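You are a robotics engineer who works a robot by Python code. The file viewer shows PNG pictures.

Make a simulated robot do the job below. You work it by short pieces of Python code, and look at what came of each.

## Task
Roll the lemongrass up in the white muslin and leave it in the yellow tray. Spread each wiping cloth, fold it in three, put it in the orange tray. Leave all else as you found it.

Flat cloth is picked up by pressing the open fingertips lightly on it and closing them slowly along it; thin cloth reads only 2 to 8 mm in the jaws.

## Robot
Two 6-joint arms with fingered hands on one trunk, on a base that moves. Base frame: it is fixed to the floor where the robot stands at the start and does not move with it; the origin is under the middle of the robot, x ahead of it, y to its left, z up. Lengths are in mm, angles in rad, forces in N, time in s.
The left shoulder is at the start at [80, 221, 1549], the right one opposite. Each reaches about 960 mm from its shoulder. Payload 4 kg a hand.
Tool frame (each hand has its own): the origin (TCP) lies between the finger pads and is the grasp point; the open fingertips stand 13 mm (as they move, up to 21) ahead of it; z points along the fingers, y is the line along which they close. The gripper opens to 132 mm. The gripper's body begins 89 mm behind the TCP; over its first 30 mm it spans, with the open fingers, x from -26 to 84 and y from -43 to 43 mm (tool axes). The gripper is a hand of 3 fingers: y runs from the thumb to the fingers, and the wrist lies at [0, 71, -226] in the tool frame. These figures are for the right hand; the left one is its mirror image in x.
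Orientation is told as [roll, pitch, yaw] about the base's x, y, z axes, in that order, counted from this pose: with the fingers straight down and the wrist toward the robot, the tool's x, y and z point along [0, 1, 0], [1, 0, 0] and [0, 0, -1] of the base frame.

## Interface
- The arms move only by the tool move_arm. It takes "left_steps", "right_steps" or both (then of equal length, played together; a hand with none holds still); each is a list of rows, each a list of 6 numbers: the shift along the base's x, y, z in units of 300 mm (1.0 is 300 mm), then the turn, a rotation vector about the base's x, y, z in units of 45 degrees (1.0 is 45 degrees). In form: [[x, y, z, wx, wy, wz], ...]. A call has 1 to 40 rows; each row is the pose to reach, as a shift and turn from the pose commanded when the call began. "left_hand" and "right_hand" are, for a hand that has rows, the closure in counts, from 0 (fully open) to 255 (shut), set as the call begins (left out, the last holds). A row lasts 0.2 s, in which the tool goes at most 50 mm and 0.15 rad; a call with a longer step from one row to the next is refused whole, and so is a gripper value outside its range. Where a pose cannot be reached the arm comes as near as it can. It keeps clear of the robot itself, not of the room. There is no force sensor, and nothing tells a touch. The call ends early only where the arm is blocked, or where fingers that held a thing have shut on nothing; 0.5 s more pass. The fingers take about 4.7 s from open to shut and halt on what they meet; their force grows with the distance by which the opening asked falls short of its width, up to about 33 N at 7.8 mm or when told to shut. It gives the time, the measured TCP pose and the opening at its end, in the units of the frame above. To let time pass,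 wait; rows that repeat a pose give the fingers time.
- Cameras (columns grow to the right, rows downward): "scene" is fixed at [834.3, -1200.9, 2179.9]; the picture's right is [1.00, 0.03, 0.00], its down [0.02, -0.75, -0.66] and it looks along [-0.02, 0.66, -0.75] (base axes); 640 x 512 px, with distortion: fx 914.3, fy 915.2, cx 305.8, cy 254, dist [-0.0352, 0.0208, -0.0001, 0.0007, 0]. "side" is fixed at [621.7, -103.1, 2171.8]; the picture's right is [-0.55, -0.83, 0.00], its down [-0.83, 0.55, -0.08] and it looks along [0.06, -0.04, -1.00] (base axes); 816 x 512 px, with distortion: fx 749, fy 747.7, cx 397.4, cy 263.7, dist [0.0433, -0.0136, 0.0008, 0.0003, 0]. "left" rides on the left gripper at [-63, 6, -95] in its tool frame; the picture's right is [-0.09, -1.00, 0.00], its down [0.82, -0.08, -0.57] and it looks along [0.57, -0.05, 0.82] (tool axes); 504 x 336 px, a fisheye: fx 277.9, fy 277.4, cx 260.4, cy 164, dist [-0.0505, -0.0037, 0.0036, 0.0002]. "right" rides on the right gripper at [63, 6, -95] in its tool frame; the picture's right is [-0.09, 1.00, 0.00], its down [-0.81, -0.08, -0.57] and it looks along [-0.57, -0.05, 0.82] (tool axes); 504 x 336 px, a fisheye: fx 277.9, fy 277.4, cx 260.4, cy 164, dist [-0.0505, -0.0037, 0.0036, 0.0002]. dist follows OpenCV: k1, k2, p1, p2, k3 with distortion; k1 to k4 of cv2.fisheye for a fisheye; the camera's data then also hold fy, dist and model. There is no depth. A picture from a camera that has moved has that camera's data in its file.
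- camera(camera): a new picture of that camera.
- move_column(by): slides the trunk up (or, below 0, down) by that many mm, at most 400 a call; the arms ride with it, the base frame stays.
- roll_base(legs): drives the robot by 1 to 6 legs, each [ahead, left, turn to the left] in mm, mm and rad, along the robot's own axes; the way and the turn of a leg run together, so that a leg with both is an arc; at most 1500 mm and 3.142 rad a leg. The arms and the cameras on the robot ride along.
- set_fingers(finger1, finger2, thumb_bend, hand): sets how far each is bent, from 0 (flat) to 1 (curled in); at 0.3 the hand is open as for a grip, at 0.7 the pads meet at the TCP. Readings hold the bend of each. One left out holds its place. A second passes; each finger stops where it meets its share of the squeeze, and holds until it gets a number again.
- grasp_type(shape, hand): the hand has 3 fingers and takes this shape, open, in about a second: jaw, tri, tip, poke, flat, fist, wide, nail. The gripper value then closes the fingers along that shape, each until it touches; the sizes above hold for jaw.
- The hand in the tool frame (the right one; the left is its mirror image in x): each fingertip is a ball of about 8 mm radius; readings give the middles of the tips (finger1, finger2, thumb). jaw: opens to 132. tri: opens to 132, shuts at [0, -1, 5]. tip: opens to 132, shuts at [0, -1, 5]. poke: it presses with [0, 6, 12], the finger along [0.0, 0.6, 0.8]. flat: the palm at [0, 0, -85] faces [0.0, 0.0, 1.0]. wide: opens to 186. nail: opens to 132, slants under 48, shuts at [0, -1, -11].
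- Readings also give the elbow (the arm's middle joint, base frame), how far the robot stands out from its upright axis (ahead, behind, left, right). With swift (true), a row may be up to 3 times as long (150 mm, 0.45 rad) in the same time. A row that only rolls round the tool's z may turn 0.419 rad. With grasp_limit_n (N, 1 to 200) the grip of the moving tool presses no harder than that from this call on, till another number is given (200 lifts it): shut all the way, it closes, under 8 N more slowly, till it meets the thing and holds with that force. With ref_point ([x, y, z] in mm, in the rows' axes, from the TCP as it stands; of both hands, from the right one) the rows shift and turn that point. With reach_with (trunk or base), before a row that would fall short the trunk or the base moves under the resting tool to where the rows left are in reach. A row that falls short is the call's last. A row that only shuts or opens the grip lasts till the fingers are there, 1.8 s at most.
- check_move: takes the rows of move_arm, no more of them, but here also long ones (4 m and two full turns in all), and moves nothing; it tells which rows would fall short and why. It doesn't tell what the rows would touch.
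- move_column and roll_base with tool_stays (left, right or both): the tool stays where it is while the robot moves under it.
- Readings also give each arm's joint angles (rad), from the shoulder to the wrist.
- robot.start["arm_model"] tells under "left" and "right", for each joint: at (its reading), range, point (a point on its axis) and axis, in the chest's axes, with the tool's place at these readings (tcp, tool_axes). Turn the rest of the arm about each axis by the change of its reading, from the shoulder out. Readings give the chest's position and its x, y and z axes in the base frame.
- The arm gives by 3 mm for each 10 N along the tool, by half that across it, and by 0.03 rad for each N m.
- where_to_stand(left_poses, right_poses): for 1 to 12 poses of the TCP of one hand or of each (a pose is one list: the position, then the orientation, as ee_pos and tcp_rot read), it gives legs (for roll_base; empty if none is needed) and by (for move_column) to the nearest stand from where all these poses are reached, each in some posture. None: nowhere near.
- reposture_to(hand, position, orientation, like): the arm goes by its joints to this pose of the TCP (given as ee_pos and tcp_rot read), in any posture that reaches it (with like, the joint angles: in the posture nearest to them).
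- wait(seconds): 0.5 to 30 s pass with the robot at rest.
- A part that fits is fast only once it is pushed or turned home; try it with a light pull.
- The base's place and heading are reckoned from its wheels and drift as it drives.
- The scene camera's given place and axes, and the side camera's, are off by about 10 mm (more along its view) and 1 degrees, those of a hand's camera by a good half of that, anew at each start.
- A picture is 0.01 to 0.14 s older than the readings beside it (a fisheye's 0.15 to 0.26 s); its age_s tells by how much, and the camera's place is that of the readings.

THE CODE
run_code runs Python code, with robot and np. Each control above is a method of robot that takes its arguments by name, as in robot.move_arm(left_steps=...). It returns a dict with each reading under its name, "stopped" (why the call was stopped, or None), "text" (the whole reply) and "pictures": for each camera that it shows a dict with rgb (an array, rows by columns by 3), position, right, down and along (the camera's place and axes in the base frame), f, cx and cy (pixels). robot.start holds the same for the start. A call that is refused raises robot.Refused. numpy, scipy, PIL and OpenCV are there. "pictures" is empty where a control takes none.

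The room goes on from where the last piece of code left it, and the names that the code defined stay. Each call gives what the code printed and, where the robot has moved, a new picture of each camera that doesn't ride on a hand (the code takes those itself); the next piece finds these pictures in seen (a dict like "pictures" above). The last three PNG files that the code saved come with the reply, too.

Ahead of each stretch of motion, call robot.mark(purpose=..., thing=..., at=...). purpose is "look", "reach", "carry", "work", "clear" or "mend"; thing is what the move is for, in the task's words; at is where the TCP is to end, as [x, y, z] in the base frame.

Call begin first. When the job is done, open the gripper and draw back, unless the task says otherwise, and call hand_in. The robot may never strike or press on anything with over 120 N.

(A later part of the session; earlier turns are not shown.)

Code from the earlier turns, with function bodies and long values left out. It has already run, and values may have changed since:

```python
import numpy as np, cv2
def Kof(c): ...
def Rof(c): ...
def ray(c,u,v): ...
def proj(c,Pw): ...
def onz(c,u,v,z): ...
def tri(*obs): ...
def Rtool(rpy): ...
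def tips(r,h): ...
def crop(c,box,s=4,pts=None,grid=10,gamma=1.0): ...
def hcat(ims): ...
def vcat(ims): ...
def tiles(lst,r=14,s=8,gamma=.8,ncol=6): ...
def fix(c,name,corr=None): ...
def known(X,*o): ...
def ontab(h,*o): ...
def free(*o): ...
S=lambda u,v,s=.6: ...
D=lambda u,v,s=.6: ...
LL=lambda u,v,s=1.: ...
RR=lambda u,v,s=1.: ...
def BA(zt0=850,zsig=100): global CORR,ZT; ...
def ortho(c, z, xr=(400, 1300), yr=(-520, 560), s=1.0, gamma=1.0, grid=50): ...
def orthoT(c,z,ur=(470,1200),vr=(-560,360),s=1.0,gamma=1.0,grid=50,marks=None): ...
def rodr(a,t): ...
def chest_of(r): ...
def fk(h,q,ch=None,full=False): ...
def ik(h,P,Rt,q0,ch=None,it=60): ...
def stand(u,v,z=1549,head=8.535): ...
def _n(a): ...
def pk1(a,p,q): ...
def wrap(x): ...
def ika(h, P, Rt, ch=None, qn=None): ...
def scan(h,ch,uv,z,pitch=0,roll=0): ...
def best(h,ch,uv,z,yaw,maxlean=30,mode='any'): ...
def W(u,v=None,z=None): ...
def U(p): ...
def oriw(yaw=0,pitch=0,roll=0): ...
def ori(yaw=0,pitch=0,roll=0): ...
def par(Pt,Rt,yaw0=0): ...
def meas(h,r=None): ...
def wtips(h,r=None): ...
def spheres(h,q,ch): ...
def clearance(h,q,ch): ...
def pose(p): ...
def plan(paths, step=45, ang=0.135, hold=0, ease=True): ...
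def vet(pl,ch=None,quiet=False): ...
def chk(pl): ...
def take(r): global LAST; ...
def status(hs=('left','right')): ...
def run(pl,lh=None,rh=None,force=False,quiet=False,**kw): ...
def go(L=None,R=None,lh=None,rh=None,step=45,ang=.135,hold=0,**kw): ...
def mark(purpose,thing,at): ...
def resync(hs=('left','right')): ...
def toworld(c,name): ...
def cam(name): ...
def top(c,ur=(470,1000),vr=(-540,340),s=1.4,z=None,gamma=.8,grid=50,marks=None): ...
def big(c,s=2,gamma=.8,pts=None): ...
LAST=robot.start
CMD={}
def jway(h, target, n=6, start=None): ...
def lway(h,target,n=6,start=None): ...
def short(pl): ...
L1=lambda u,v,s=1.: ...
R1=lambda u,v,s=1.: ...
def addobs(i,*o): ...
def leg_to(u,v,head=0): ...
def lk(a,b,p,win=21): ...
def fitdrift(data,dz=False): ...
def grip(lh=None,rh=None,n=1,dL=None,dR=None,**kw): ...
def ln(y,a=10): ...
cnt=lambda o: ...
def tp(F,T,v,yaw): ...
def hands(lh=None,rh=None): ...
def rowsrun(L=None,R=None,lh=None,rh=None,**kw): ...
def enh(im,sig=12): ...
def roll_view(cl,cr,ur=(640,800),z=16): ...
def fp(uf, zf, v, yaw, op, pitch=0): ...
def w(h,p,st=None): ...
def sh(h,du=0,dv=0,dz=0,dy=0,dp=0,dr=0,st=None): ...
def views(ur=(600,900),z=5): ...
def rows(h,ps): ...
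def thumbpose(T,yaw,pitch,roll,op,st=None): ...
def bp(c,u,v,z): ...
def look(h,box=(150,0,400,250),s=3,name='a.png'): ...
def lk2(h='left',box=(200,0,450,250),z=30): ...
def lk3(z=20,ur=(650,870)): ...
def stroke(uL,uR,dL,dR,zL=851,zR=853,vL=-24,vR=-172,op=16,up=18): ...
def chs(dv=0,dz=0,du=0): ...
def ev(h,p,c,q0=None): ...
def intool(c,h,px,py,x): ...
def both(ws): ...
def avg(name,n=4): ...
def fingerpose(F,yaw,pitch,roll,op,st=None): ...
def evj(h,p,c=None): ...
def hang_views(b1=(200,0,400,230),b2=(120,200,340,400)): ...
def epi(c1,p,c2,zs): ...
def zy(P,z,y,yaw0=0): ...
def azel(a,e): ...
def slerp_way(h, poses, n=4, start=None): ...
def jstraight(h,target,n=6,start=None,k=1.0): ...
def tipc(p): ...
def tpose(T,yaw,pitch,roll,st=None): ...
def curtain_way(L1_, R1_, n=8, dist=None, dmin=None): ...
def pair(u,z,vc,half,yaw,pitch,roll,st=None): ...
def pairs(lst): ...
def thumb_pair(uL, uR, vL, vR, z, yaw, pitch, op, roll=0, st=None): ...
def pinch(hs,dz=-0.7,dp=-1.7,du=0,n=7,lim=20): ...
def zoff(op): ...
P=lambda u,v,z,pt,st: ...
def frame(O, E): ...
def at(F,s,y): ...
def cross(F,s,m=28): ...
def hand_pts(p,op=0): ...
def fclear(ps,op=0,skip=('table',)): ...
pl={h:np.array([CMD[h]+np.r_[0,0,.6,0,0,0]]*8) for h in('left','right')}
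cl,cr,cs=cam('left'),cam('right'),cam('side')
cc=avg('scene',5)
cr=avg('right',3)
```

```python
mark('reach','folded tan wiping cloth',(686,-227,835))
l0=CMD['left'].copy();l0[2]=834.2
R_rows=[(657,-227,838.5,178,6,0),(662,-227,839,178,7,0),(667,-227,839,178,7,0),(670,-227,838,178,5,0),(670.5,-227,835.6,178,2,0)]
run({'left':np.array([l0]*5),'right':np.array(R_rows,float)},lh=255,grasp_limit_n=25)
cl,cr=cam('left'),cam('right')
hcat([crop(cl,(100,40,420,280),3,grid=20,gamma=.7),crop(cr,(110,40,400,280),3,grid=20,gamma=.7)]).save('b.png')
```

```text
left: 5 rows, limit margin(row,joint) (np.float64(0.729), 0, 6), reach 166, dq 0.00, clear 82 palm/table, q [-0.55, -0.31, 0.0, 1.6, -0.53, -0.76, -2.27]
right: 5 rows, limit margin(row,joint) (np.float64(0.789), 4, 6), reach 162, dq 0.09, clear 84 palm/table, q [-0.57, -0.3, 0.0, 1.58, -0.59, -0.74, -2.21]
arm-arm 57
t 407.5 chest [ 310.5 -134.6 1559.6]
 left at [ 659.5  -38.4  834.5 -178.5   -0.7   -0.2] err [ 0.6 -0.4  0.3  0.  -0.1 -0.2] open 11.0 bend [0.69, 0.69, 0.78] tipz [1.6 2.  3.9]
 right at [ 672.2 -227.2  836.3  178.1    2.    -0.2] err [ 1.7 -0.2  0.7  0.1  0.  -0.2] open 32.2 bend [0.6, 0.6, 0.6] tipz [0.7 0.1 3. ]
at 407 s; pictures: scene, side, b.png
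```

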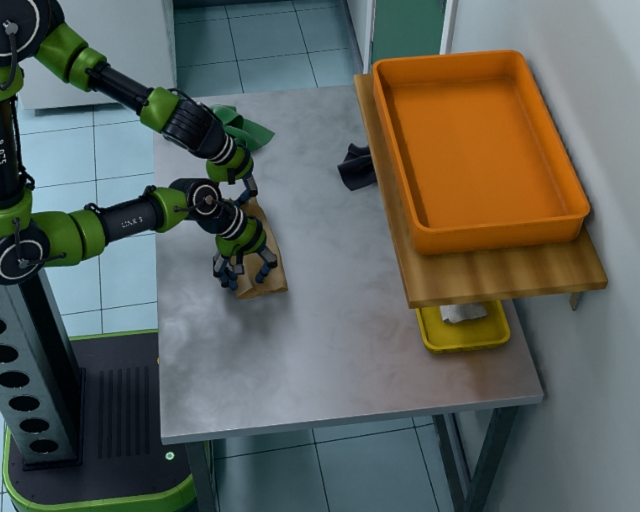

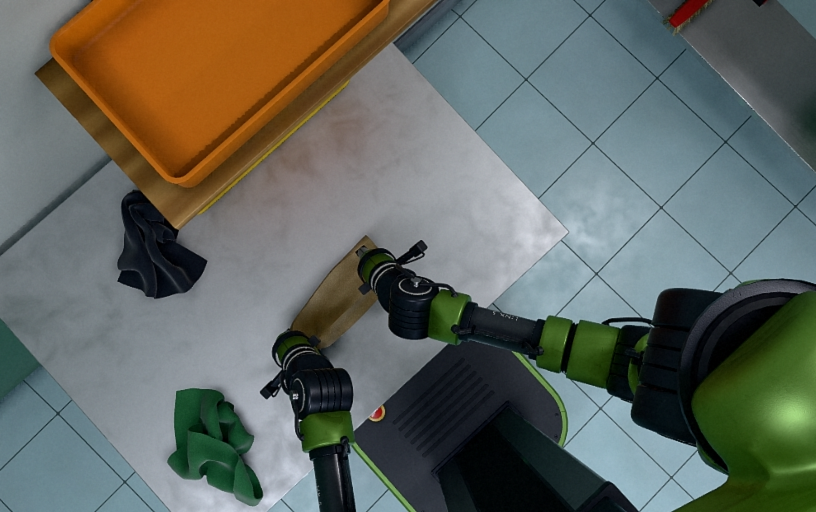

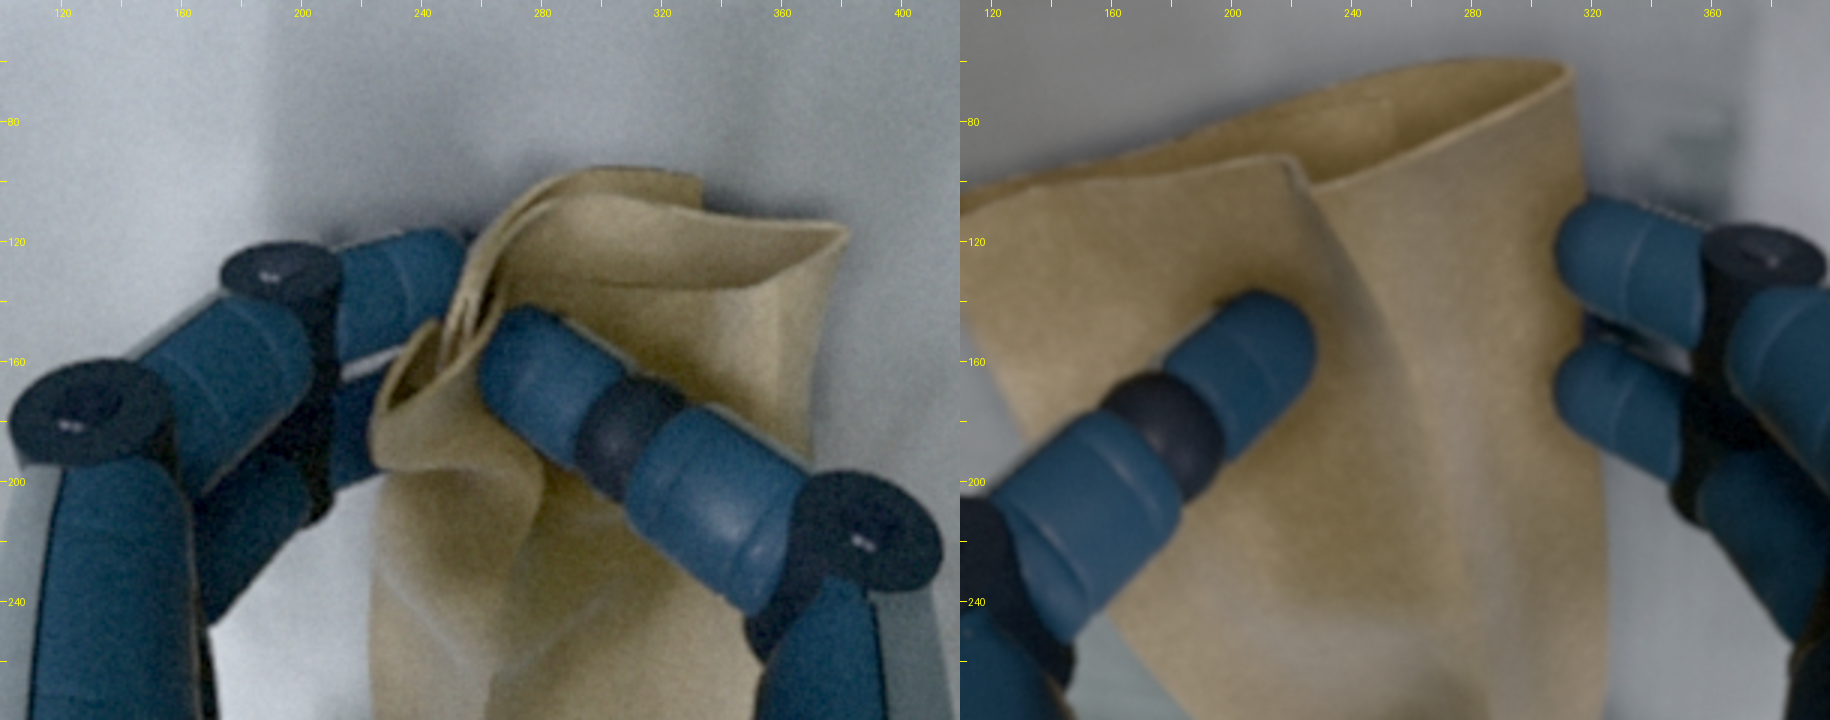

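```python
mark('mend','folded tan wiping cloth',(650,-222,846))
Rb=fingerpose((626,-222,ZT+10.5),178,24,0,40)[:6];print(np.round(Rb,1))
go(L=[(660,-38,842,-178.5,2,0,8),(664,-38,862,-178.5,10,0,10),(670,-38,884,-178.5,15,0,10)],R=[(666,-227,845,178,10,0),(652,-224,851,178,20,0),tuple(Rb)],rh=cnt(40))
cl,cr,cc,cs=cam('left'),cam('right'),avg('scene',3),cam('side')
hcat([crop(cl,(100,20,420,300),3,grid=20,gamma=.7),crop(cr,(110,20,400,336),3,grid=20,gamma=.7)]).save('b.png')
hcat([enh(crop(cc,(190,200,310,310),7,grid=10)),top(cs,(560,800),(-340,60),2)]).save('a.png')
```

```text
[ 650.2 -223.   848.6  178.    24.     0. ]
left: 6 rows, limit margin(row,joint) (np.float64(0.724), 5, 1), reach 171, dq 0.10, clear 87 palm/table, q [-0.68, -0.43, 0.0, 1.75, -0.91, -0.73, -1.91]
right: 6 rows, limit margin(row,joint) (np.float64(0.721), 4, 1), reach 159, dq 0.24, clear 87 palm/table, q [-0.9, -0.43, 0.0, 1.57, -1.33, -0.82, -1.37]
arm-arm 62
t 409.0 chest [ 310.1 -134.7 1559.5]
 left at [ 670.5  -38.6  884.3 -178.4   14.9   -0.1] err [ 0.5 -0.6  0.3  0.1 -0.1 -0.1] open 10.8 bend [0.7, 0.69, 0.77] tipz [49.8 48.9 55.4]
 right at [ 651.1 -223.4  848.3  177.8   23.7    0.1] err [ 0.9 -0.4 -0.3 -0.2 -0.3  0.1] open 40.0 bend [0.58, 0.58, 0.58] tipz [ 1.6  1.5 26.8]
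at 409 s; pictures: scene, side, b.png, a.png
```

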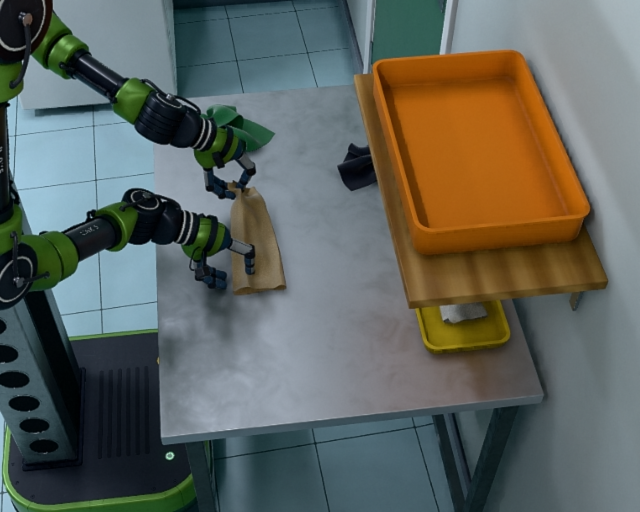

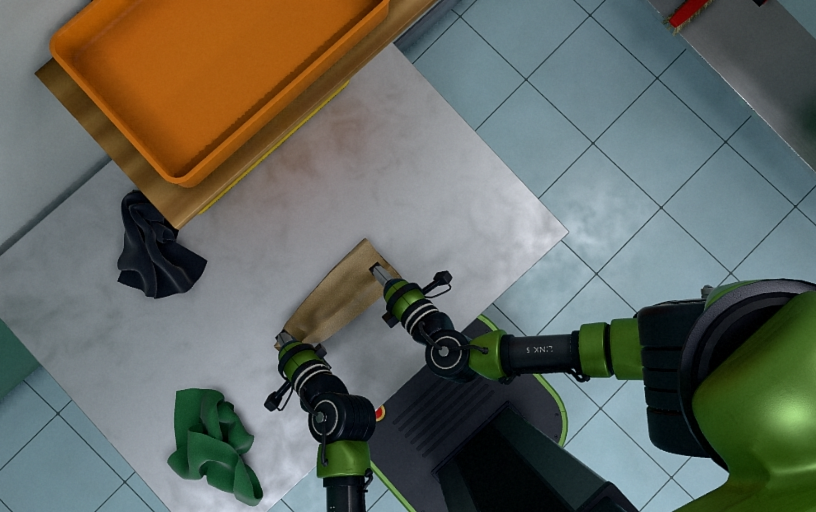

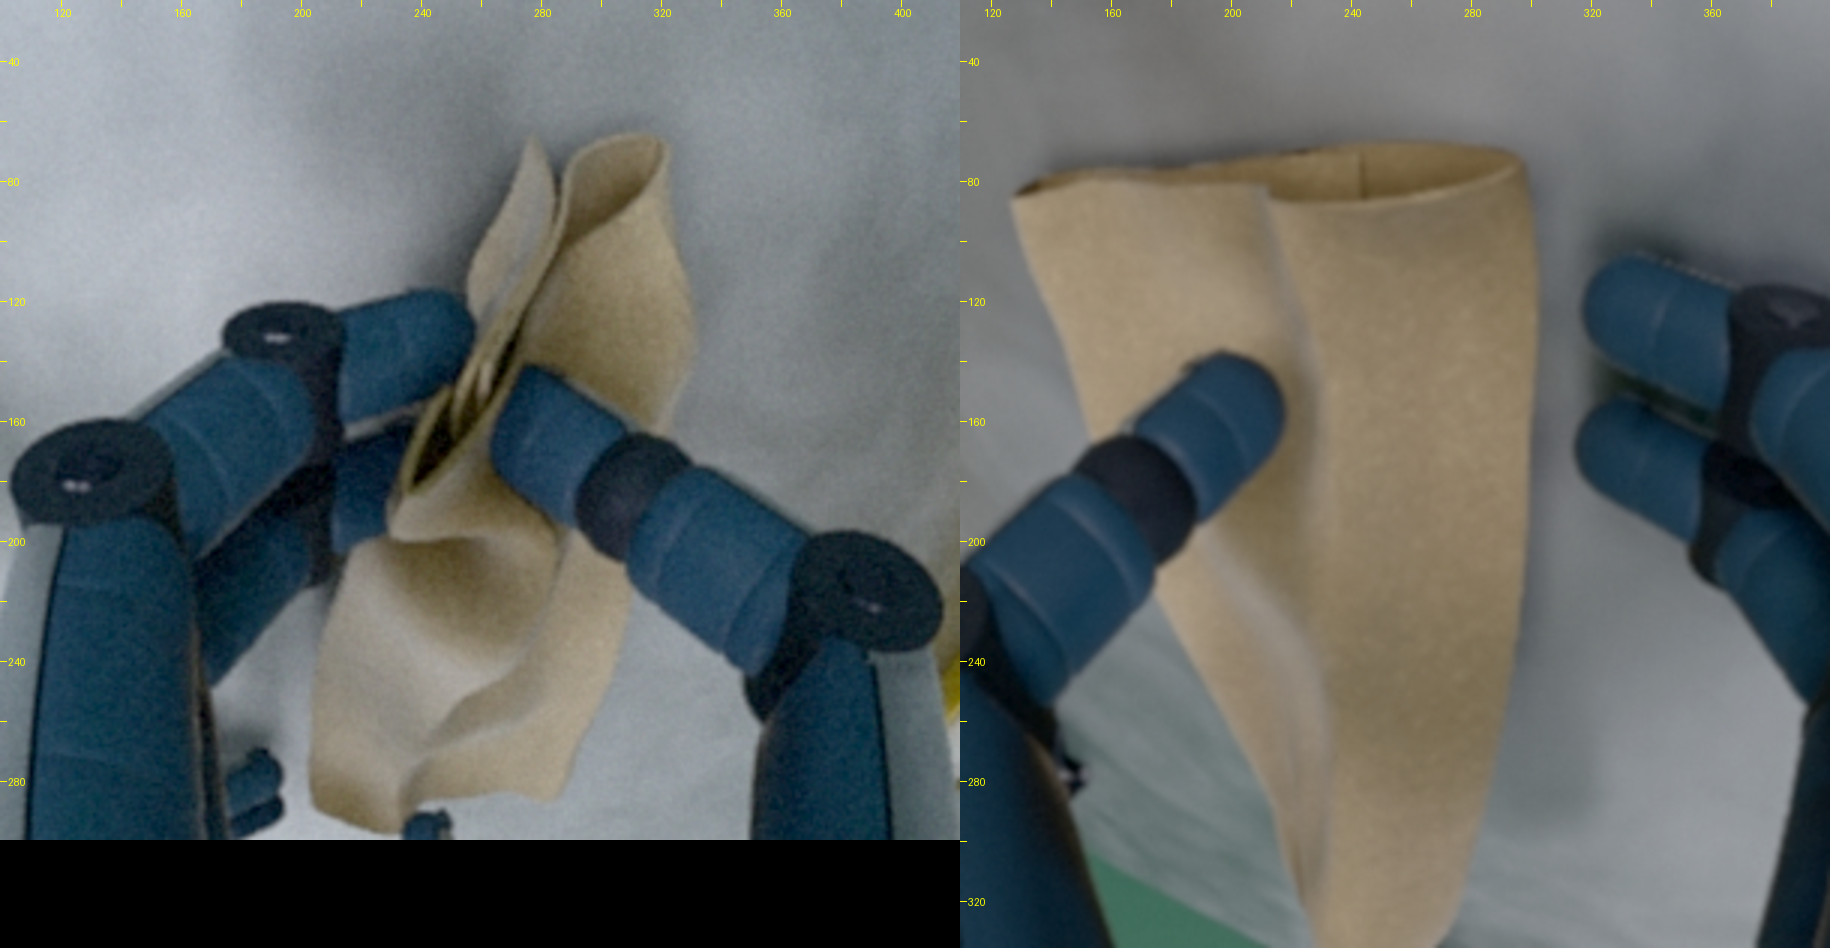

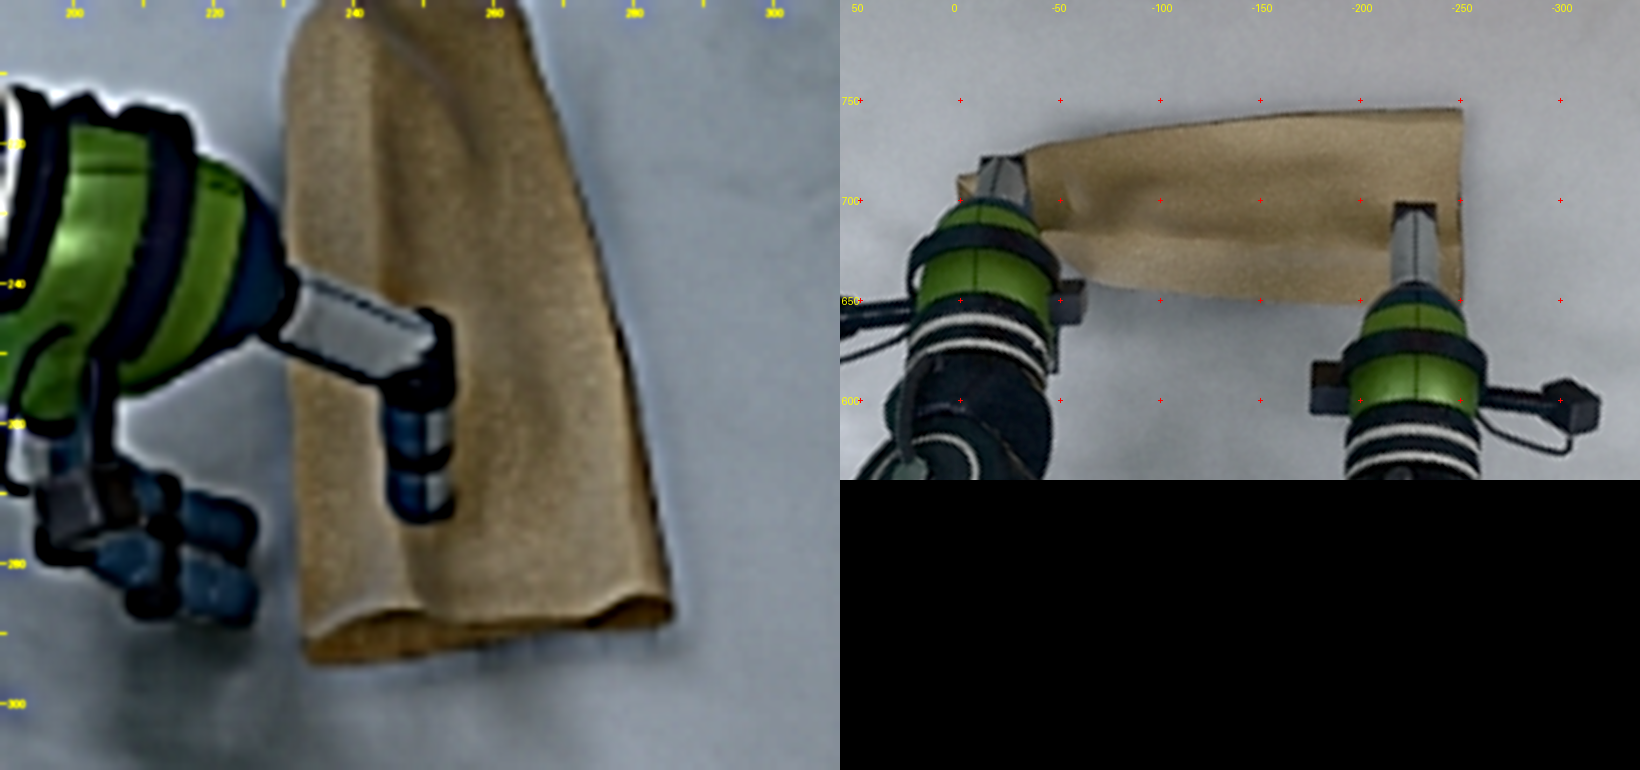

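```python
print(cr['position'],cl['position'])
cs=avg('side',4)
def tanmask(c):
    a=c['rgb'].astype(float);return (a[...,0]-a[...,2])/(a.sum(2)+1)
im=np.array(top(cs,(620,700),(-260,-40),4,grid=0,gamma=1)).astype(float);m=(im[...,0]-im[...,2])/(im.sum(2)+1)
prof=[]
for j in range(0,im.shape[1],40):
    col=m[:,j];i=np.where(col>.06)[0]
    if len(i): prof.append((-40-j/4,700-i.max()/4))
print(np.round(prof,1).tolist())
pv=np.array([p for p in prof if -200<p[0]<-55]);co=np.polyfit(pv[:,0],pv[:,1],2)
mr=tanmask(cr)
for y in range(80,335,20):
    xs=np.where(mr[y,255:312]>.06)[0]
    if not len(xs): continue
    x=255+xs.max()+.5
    zs=np.arange(822,900,.5);P=np.array([onz(cr,x,y,z) for z in zs]);uu=np.polyval(co,P[:,1]);uu=uu-(uu-620)*(zs-822)/1350
    k=np.argmin(abs(P[:,0]-uu));print(y,x,np.round(P[k],1),'h',zs[k]-822)
print(tri((cr,298,73),(cc,232.5,292)),onz(cr,243,72,ZT+3))
```

```text
[ 607.  -286.7  930.6] [634.9  28.7 978.9]
[[-40.0, 638.2], [-50.0, 655.5], [-60.0, 655.8], [-70.0, 661.2], [-80.0, 659.0], [-90.0, 656.8], [-100.0, 655.8], [-110.0, 654.5], [-120.0, 653.0], [-130.0, 652.0], [-140.0, 651.0], [-150.0, 650.0], [-160.0, 649.2], [-170.0, 648.8], [-180.0, 648.2], [-190.0, 648.0], [-200.0, 647.8], [-210.0, 620.2], [-220.0, 620.2], [-230.0, 620.2], [-240.0, 620.2], [-250.0, 633.5]]
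80 299.5 [ 642.4 -249.9  826. ] h 4.0
100 301.5 [ 643.2 -239.5  823. ] h 1.0
120 302.5 [ 643.7 -228.9  822. ] h 0.0
140 302.5 [ 644.3 -218.1  822. ] h 0.0
160 300.5 [ 645.8 -206.4  822.5] h 0.5
180 299.5 [ 646.9 -193.2  822.5] h 0.5
200 298.5 [ 648.1 -178.2  822.5] h 0.5
220 296.5 [ 649.5 -162.4  824. ] h 2.0
240 293.5 [ 650.9 -146.4  827.5] h 5.5
260 290.5 [ 652.5 -127.3  831. ] h 9.0
280 286.5 [ 654.3 -107.8  837. ] h 15.0
300 280.5 [655.  -95.3 849. ] h 27.0
320 275.5 [657.1 -72.3 858.5] h 36.5
(array([ 643.4, -252.8,  829.7]), [2.1, 2.1]) [ 669.2 -252.8  824.9]
at 409 s; pictures: none, as the robot has not moved
```

```python
R2=np.array([688-1.5,-214,833.8,90,0,-.8])
ws=[(652,-223,868,170,20,0,20),(672,-219,880,130,8,0,20),(*R2[:2],858,92,0,-.8,20),(*R2[:2],841,*R2[3:],9),(*R2,6)]
pl=plan({'right':ws});pl['left']=np.tile(CMD['left'],(len(pl['right']),1));vet(pl);del pl['left']
print(oriw(*R2[3:])@[0,-26,5],oriw(*R2[3:])@[0,26,5])
assert not short(pl)
mark('reach','right end of the folded tan wiping cloth',R2)
run(pl,rh=cnt(34))
cr=cam('right')
hcat([top(cr,(610,770),(-300,-140),5,z=ZT+3,grid=20,marks=wtips('right')),crop(cr,(110,20,400,300),3,grid=20,gamma=.7)]).save('b.png')
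```

```text
right: 15 rows, limit margin(row,joint) (np.float64(0.224), 11, 5), reach 97, dq 0.10, clear 82 palm/table, q [-0.62, 0.03, 0.0, 1.26, -0.57, -1.73, -0.92]
left: 15 rows, limit margin(row,joint) (np.float64(0.724), 0, 1), reach 203, dq 0.00, clear 128 palm/table, q [-0.68, -0.43, 0.0, 1.75, -0.91, -0.73, -1.91]
arm-arm 10
[ -0.  -26.1  -4.6] [ 0.  25.9 -5.4]
right: 15 rows, limit margin(row,joint) (np.float64(0.224), 11, 5), reach 97, dq 0.10, clear 82 palm/table, q [-0.62, 0.03, 0.0, 1.26, -0.57, -1.73, -0.92]
t 412.8 chest [ 309.8 -134.  1559.7]
 right at [ 688.2 -213.6  837.4   89.9    0.3   -0.7] err [ 1.7  0.4  3.6 -0.1  0.3  0.1] open 34.5 bend [0.6, 0.6, 0.59] tipz [2.5 1.8 3.3]
at 413 s; pictures: scene, side, b.png
```

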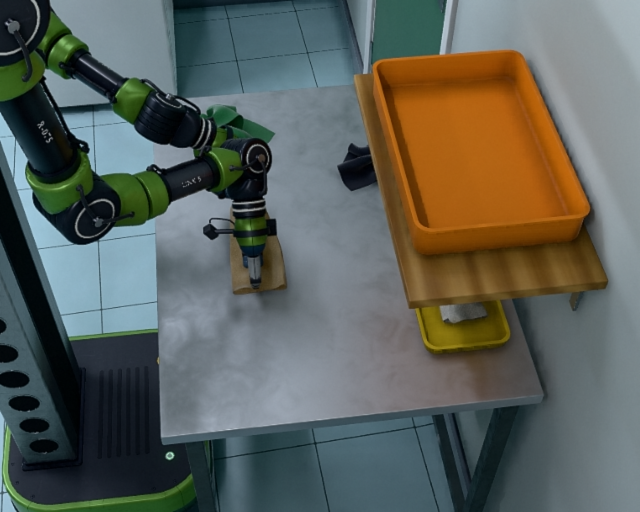

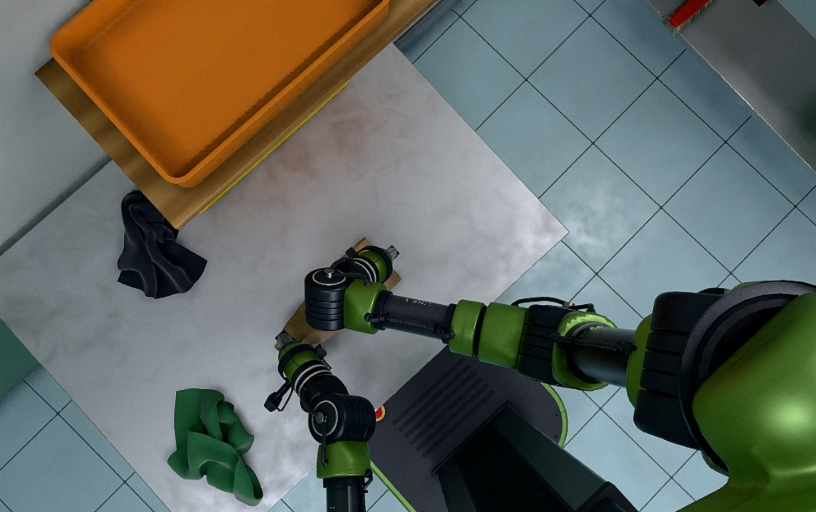

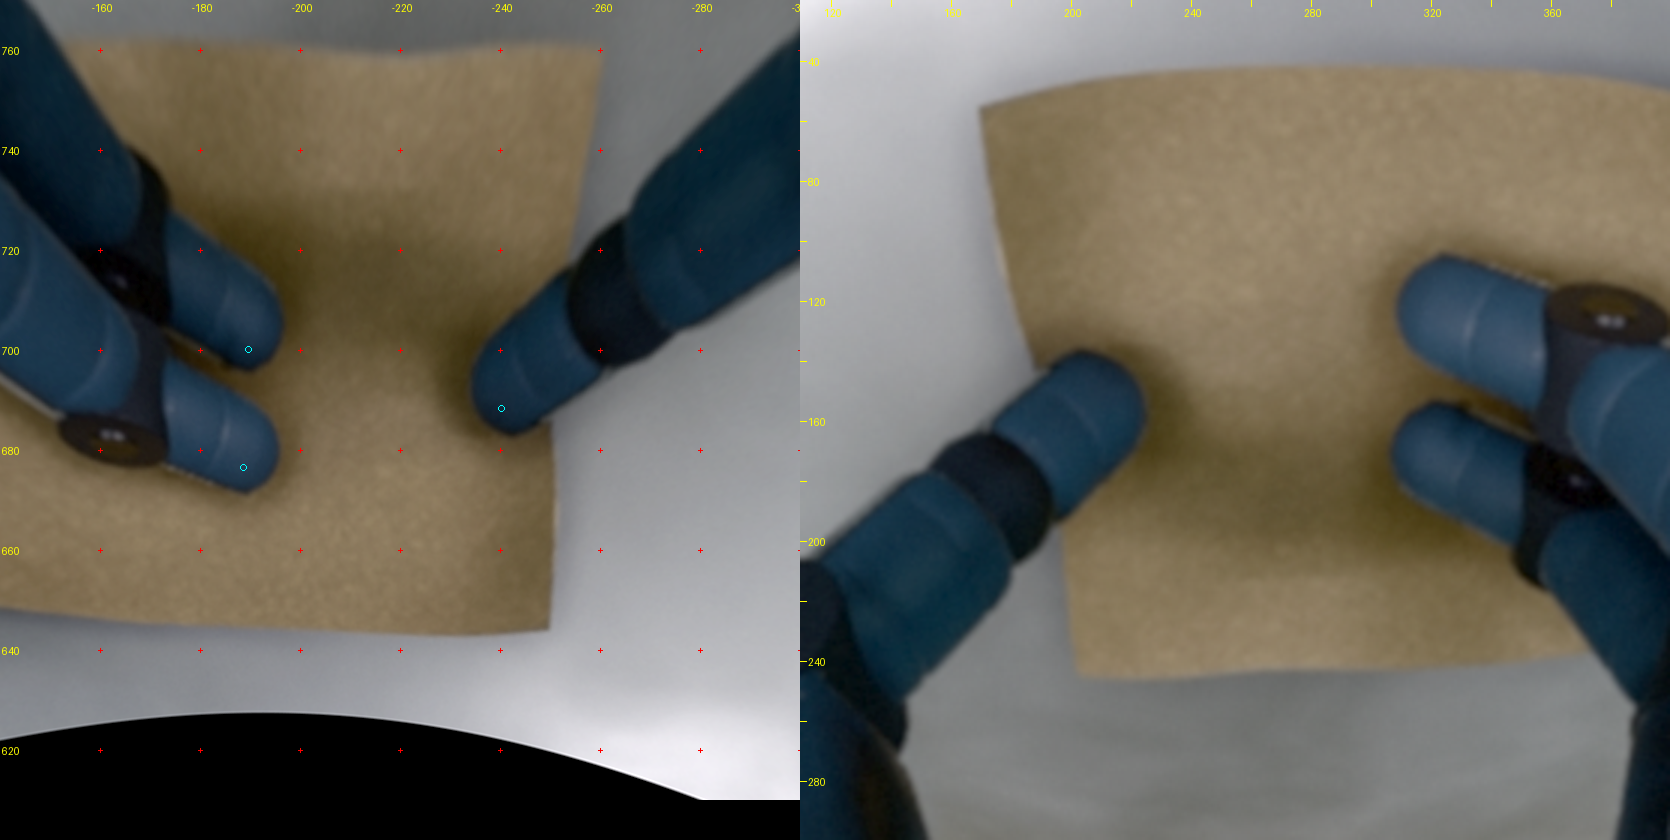

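```python
a0=CMD['right'].copy();n=8
run({'right':np.array([a0+np.r_[0,8*min(1,(i+1)/6),.2,0,0,0] for i in range(n)])},rh=255,grasp_limit_n=25)
cl,cr,cc=cam('left'),cam('right'),avg('scene',3)
hcat([crop(cr,(110,20,400,300),3,grid=20,gamma=.7),enh(crop(cc,(210,220,310,310),8,grid=10))]).save('b.png')
```

```text
right: 8 rows, limit margin(row,joint) (np.float64(0.268), 5, 5), reach 94, dq 0.00, clear 82 palm/table, q [-0.64, 0.05, 0.0, 1.25, -0.56, -1.74, -0.9]
t 415.1 chest [ 310.  -134.  1559.5]
 right at [ 689.2 -204.6  837.4   90.     0.4   -0.6] err [ 2.7  1.4  3.4 -0.   0.4  0.2] open 6.9 bend [0.71, 0.71, 0.66] tipz [2.6 3.6 4.6]
at 415 s; pictures: scene, side, b.png
```

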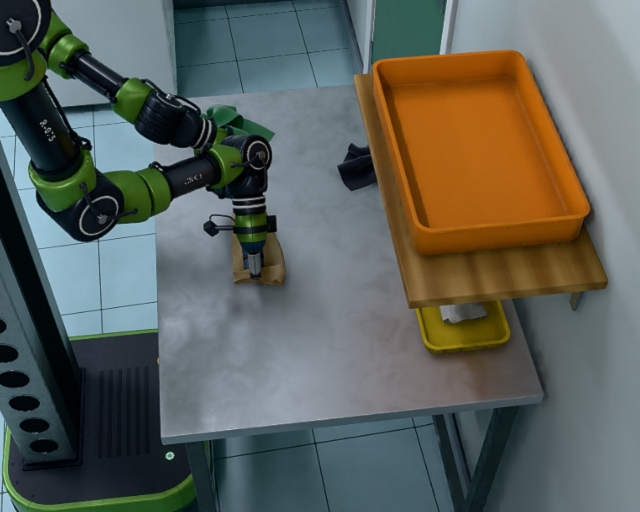

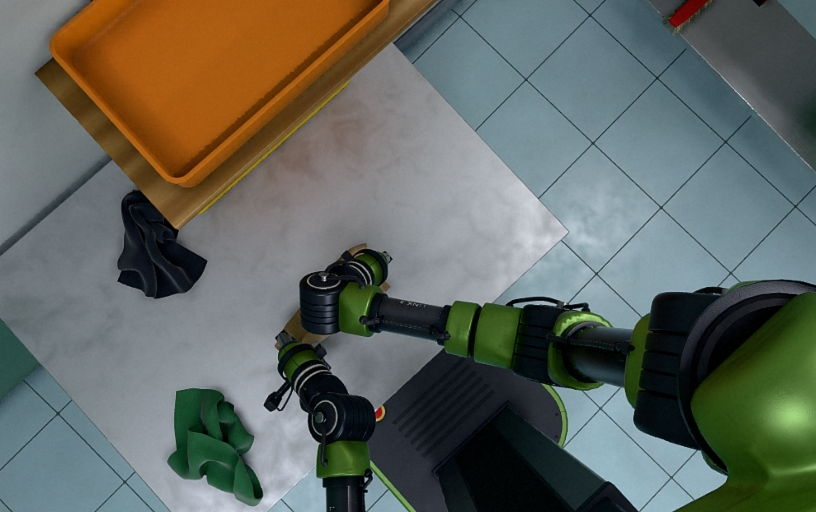

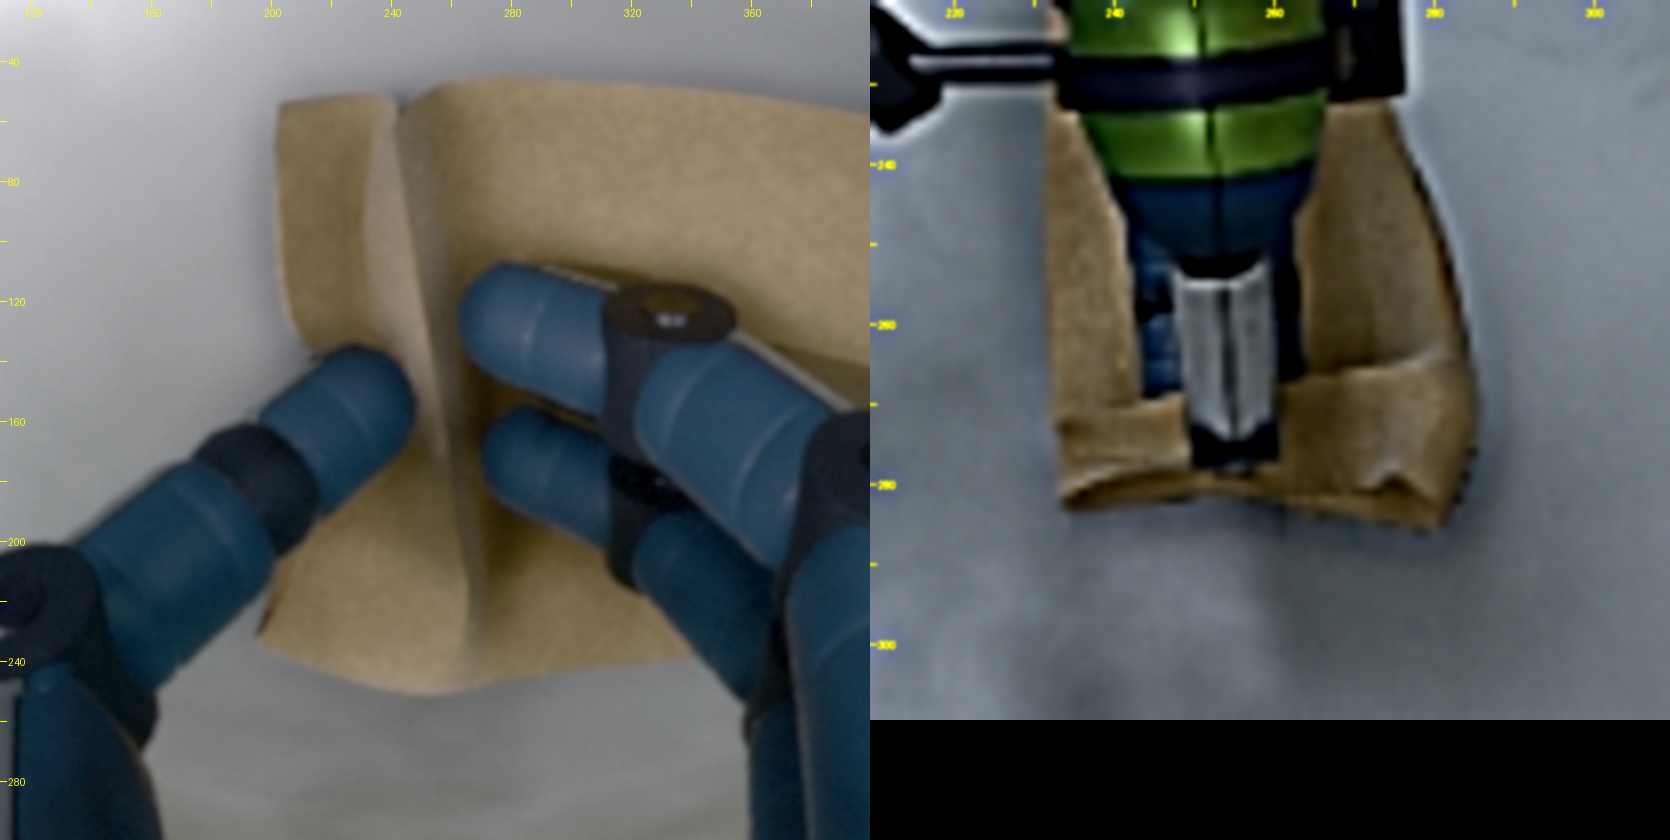

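```python
mark('carry','folded tan wiping cloth to the orange tray',(1095,-330,1180))
go(L=[(672,-38,890,-178.5,14,-1),(682,-38,925,-178.5,10,-5)],R=[(689,-207,862,90,0,3),(704,-213,922,92,0,12)],step=20)
cl,cr,cc,cs=cam('left'),cam('right'),avg('scene',3),cam('side')
hcat([crop(cl,(130,0,400,320),3,grid=20,gamma=.7),crop(cr,(130,0,450,320),3,grid=20,gamma=.7)]).save('b.png')
hcat([enh(crop(cc,(205,150,315,290),7,grid=10))]).save('a.png')
```

```text
left: 5 rows, limit margin(row,joint) (np.float64(0.659), 4, 3), reach 207, dq 0.11, clear 132 palm/table, q [-0.52, -0.43, 0.0, 1.91, -0.54, -0.74, -2.29]
right: 5 rows, limit margin(row,joint) (np.float64(0.209), 4, 5), reach 114, dq 0.09, clear 100 palm/table, q [-0.48, -0.07, 0.0, 1.67, -0.45, -1.8, -1.19]
arm-arm 21
t 417.0 chest [ 311.  -134.4 1559.5]
 left at [ 683.   -37.9  925.7 -178.8   10.2   -5.1] err [ 1.   0.1  0.7 -0.3  0.2 -0.1] open 10.8 bend [0.7, 0.69, 0.77] tipz [90.9 92.2 96.3]
 right at [ 704.7 -213.1  921.    91.9    0.1   12. ] err [ 0.7 -0.1 -1.  -0.1  0.1 -0. ] open 6.9 bend [0.72, 0.71, 0.66] tipz [87.3 88.5 85.8]
at 418 s; pictures: scene, side, b.png, a.png
```

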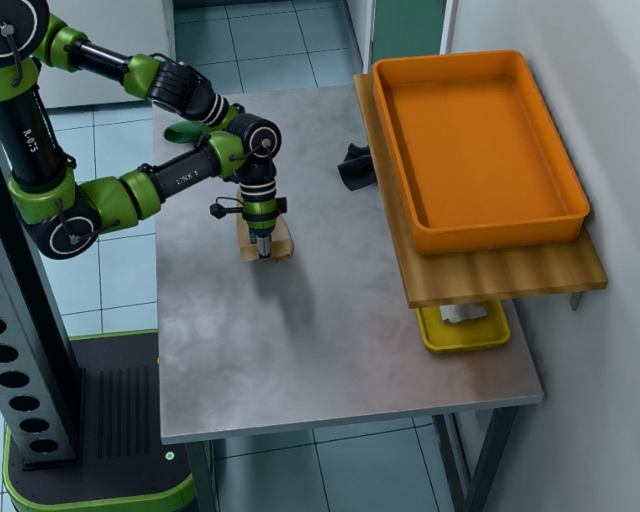

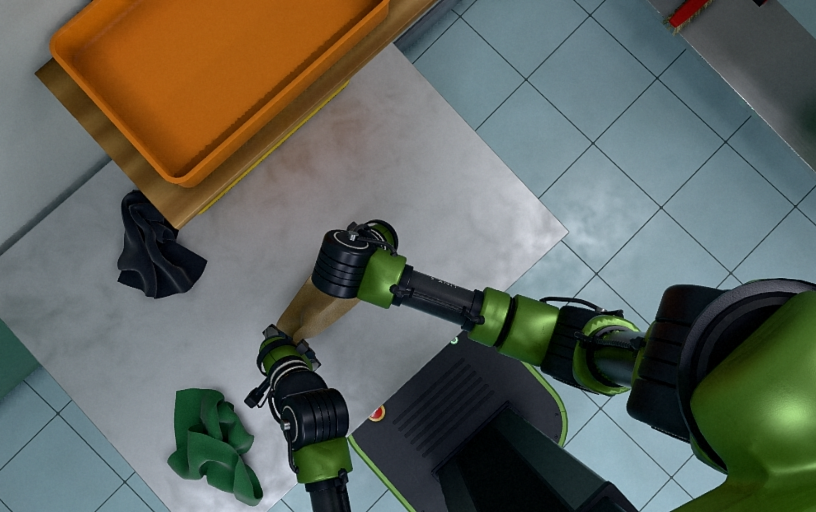

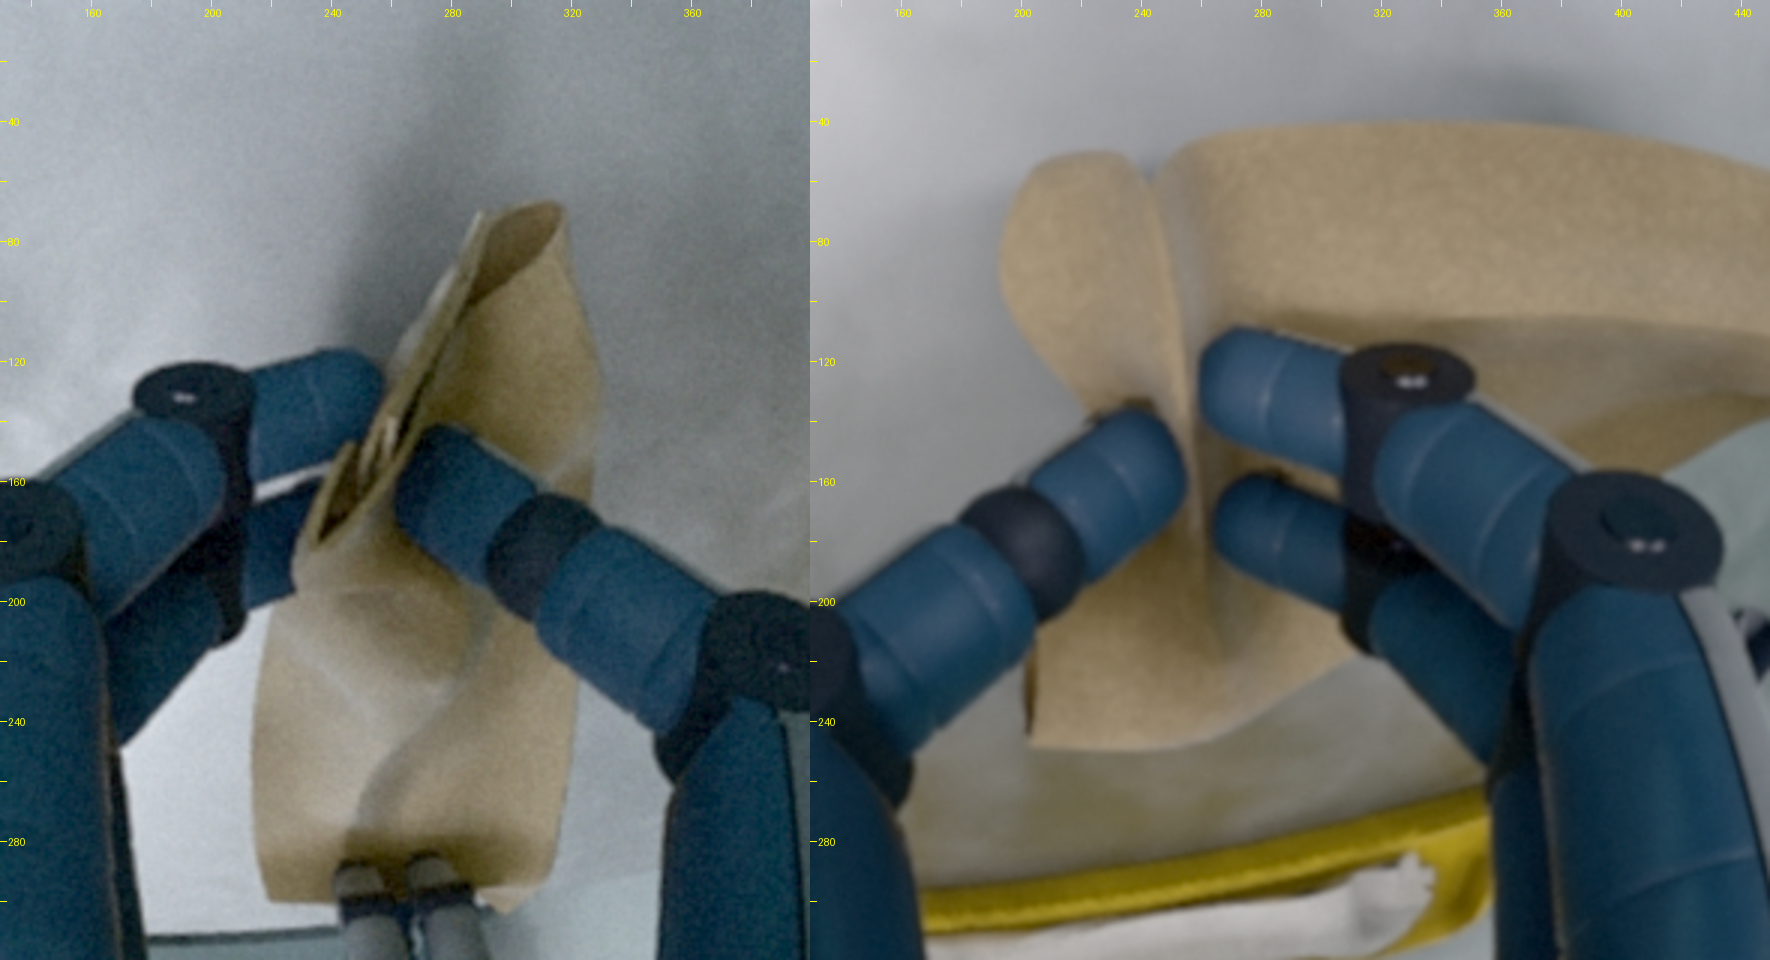

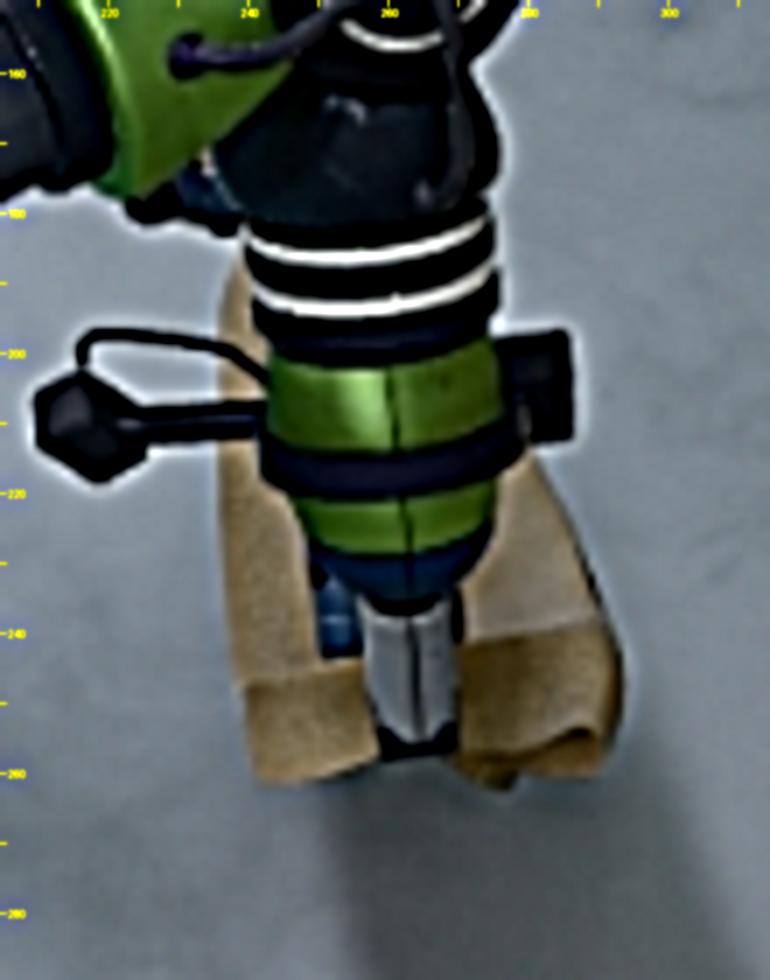

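```python
Lw=[((735,-41,1040),(-178,8,-6)),((782,-54,1180),(-176,6,-8)),((812,-76,1280),(-175,6,-8)),((880,-114,1320),(-176,10,-7)),((1000,-148,1314),(-178,16,-5)),((1075,-153,1280),(-179,20,-4)),((1094,-153,1252),(-179,20,-4))]
off=[(21,-174,-5),(21,-174,-5),(21,-174,-5),(21,-174,-8),(16,-175,-12),(4,-175,-22),(-8,-174,-30)]
Rr=[(96,0,12),(102,0,14),(104,0,14),(102,0,13),(98,0,12),(94,0,10),(92,0,8)]
pl=plan({'left':[tpose(T,*o) for T,o in Lw],'right':[tpose(np.add(T,d),*o) for (T,_),d,o in zip(Lw,off,Rr)]},step=36)
vet(pl);print(fclear(pl['left']),fclear(pl['right']),short(pl))
```

```text
left: 21 rows, limit margin(row,joint) (np.float64(0.139), 11, 5), reach 103, dq 0.12, clear 80 palm/wall, q [-0.38, 0.76, 0.0, 1.3, -0.34, -1.07, -2.71]
right: 21 rows, limit margin(row,joint) (np.float64(-0.36), 11, 5), reach 12, dq 0.21, clear 47 palm/wall, q [-0.1, 1.15, 0.0, 0.58, -0.56, -1.73, -1.6]
arm-arm 45
['right hand would fall short: row 4, 5, 6, 7, 8, 9, 10, 11, 12, 13, 14, 15, 16, 17, 18, 19, 20 (row 4: joint 5 at its end (1 is at the shoulder); short by 10.0 mm and 0.0 rad; another posture of the arm reaches the last pose; with reach_with the robot looks for a place from which the rows are in reach)']
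(np.float64(31.49068544687529), 'o_left') (np.float64(47.33637451653602), 'o_back') True
at 420 s; pictures: scene, side
```

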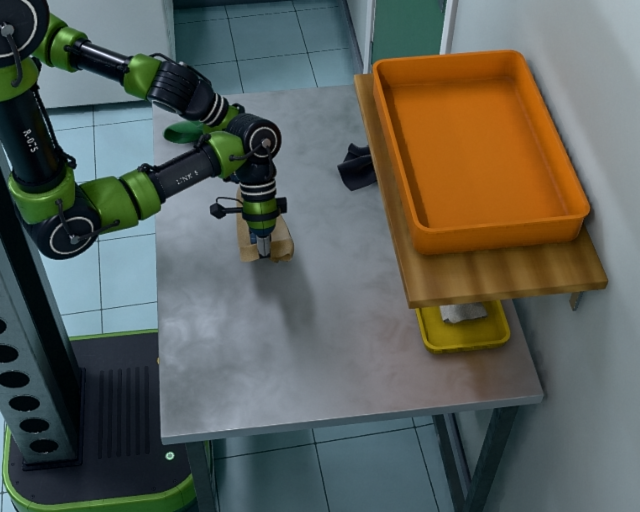

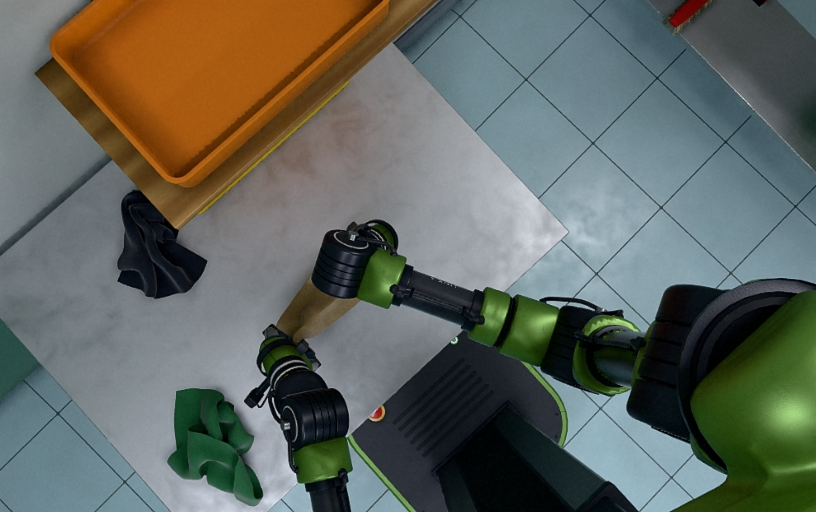

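```python
Rp=[np.add(T,d) for (T,_),d in zip(Lw,off)]+[np.array([1084,-333,1174])]
for P in Rp:
    print(np.round(P),end=': ')
    for yw,rl in((92,5),(92,20),(110,10)):
        for pt in range(0,50,3):
            q,mg,rs=ika('right',*pose(np.array(tpose(P,yw,pt,rl))),chest_of(LAST))
            if mg>.1 and rs>25: print((yw,rl,'pitch',pt,round(rs)),end=' ');break
    print()
```

```text
[ 756 -215 1035]: (92, 5, 'pitch', 21, 262) (92, 20, 'pitch', 9, 264) (110, 10, 'pitch', 0, 242) 
[ 803 -228 1175]: (92, 5, 'pitch', 36, 337) (92, 20, 'pitch', 30, 356) (110, 10, 'pitch', 21, 334) 
[ 833 -250 1275]: (92, 5, 'pitch', 45, 378) (92, 20, 'pitch', 45, 404) (110, 10, 'pitch', 33, 379) 
[ 901 -288 1312]: (92, 5, 'pitch', 42, 337) (92, 20, 'pitch', 45, 361) (110, 10, 'pitch', 30, 328) 
[1016 -323 1302]: (92, 5, 'pitch', 27, 189) (92, 20, 'pitch', 30, 208) (110, 10, 'pitch', 12, 158) 
[1079 -328 1258]: (92, 5, 'pitch', 3, 34) (92, 20, 'pitch', 0, 26) (110, 10, 'pitch', 0, 46) 
[1086 -327 1222]: (92, 5, 'pitch', 6, 34) (92, 20, 'pitch', 3, 27) (110, 10, 'pitch', 0, 34) 
[1084 -333 1174]: (92, 5, 'pitch', 6, 28) (92, 20, 'pitch', 6, 33) (110, 10, 'pitch', 0, 28)
at 420 s; pictures: none, as the robot has not moved
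```

```python
Rr=[(105,7,11),(112,22,10),(114,32,10),(112,30,10),(106,18,10),(98,8,9),(94,8,8)]
pl=plan({'left':[tpose(T,*o) for T,o in Lw],'right':[tpose(np.add(T,d),*o) for (T,_),d,o in zip(Lw,off,Rr)]},step=34)
ok=vet(pl);s_=short(pl);print(fclear(pl['left']),fclear(pl['right']),s_)
if ok and not s_:
    run(pl,quiet=True);status()
    cl,cr,cc,cs=cam('left'),cam('right'),cam('scene'),cam('side')
    hcat([big(cl,1),big(cr,1)]).save('b.png')
```

```text
left: 22 rows, limit margin(row,joint) (np.float64(0.143), 11, 5), reach 103, dq 0.12, clear 80 palm/wall, q [-0.38, 0.76, 0.0, 1.3, -0.34, -1.07, -2.71]
right: 22 rows, limit margin(row,joint) (np.float64(0.126), 13, 5), reach 46, dq 0.25, clear 64 palm/wall, q [-0.1, 0.97, 0.0, 0.93, -0.58, -1.75, -1.64]
arm-arm 28
(np.float64(31.490685446875432), 'o_left') (np.float64(47.93700713734314), 'o_back') False
 left at [1094.  -153.8 1256.2 -179.    20.1   -4.1] err [ 1.7 -1.1 -0.5 -0.   0.1 -0.1] open 10.6 bend [0.7, 0.69, 0.77] tipz [420.2 420.8 427.9]
 right at [1087.5 -328.8 1225.3   94.2    7.8    8.3] err [ 2.2 -1.1 -1.6  0.2 -0.2  0.3] open 6.9 bend [0.71, 0.72, 0.66] tipz [389.7 394.1 391. ]
at 429 s; pictures: scene, side, b.png
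```

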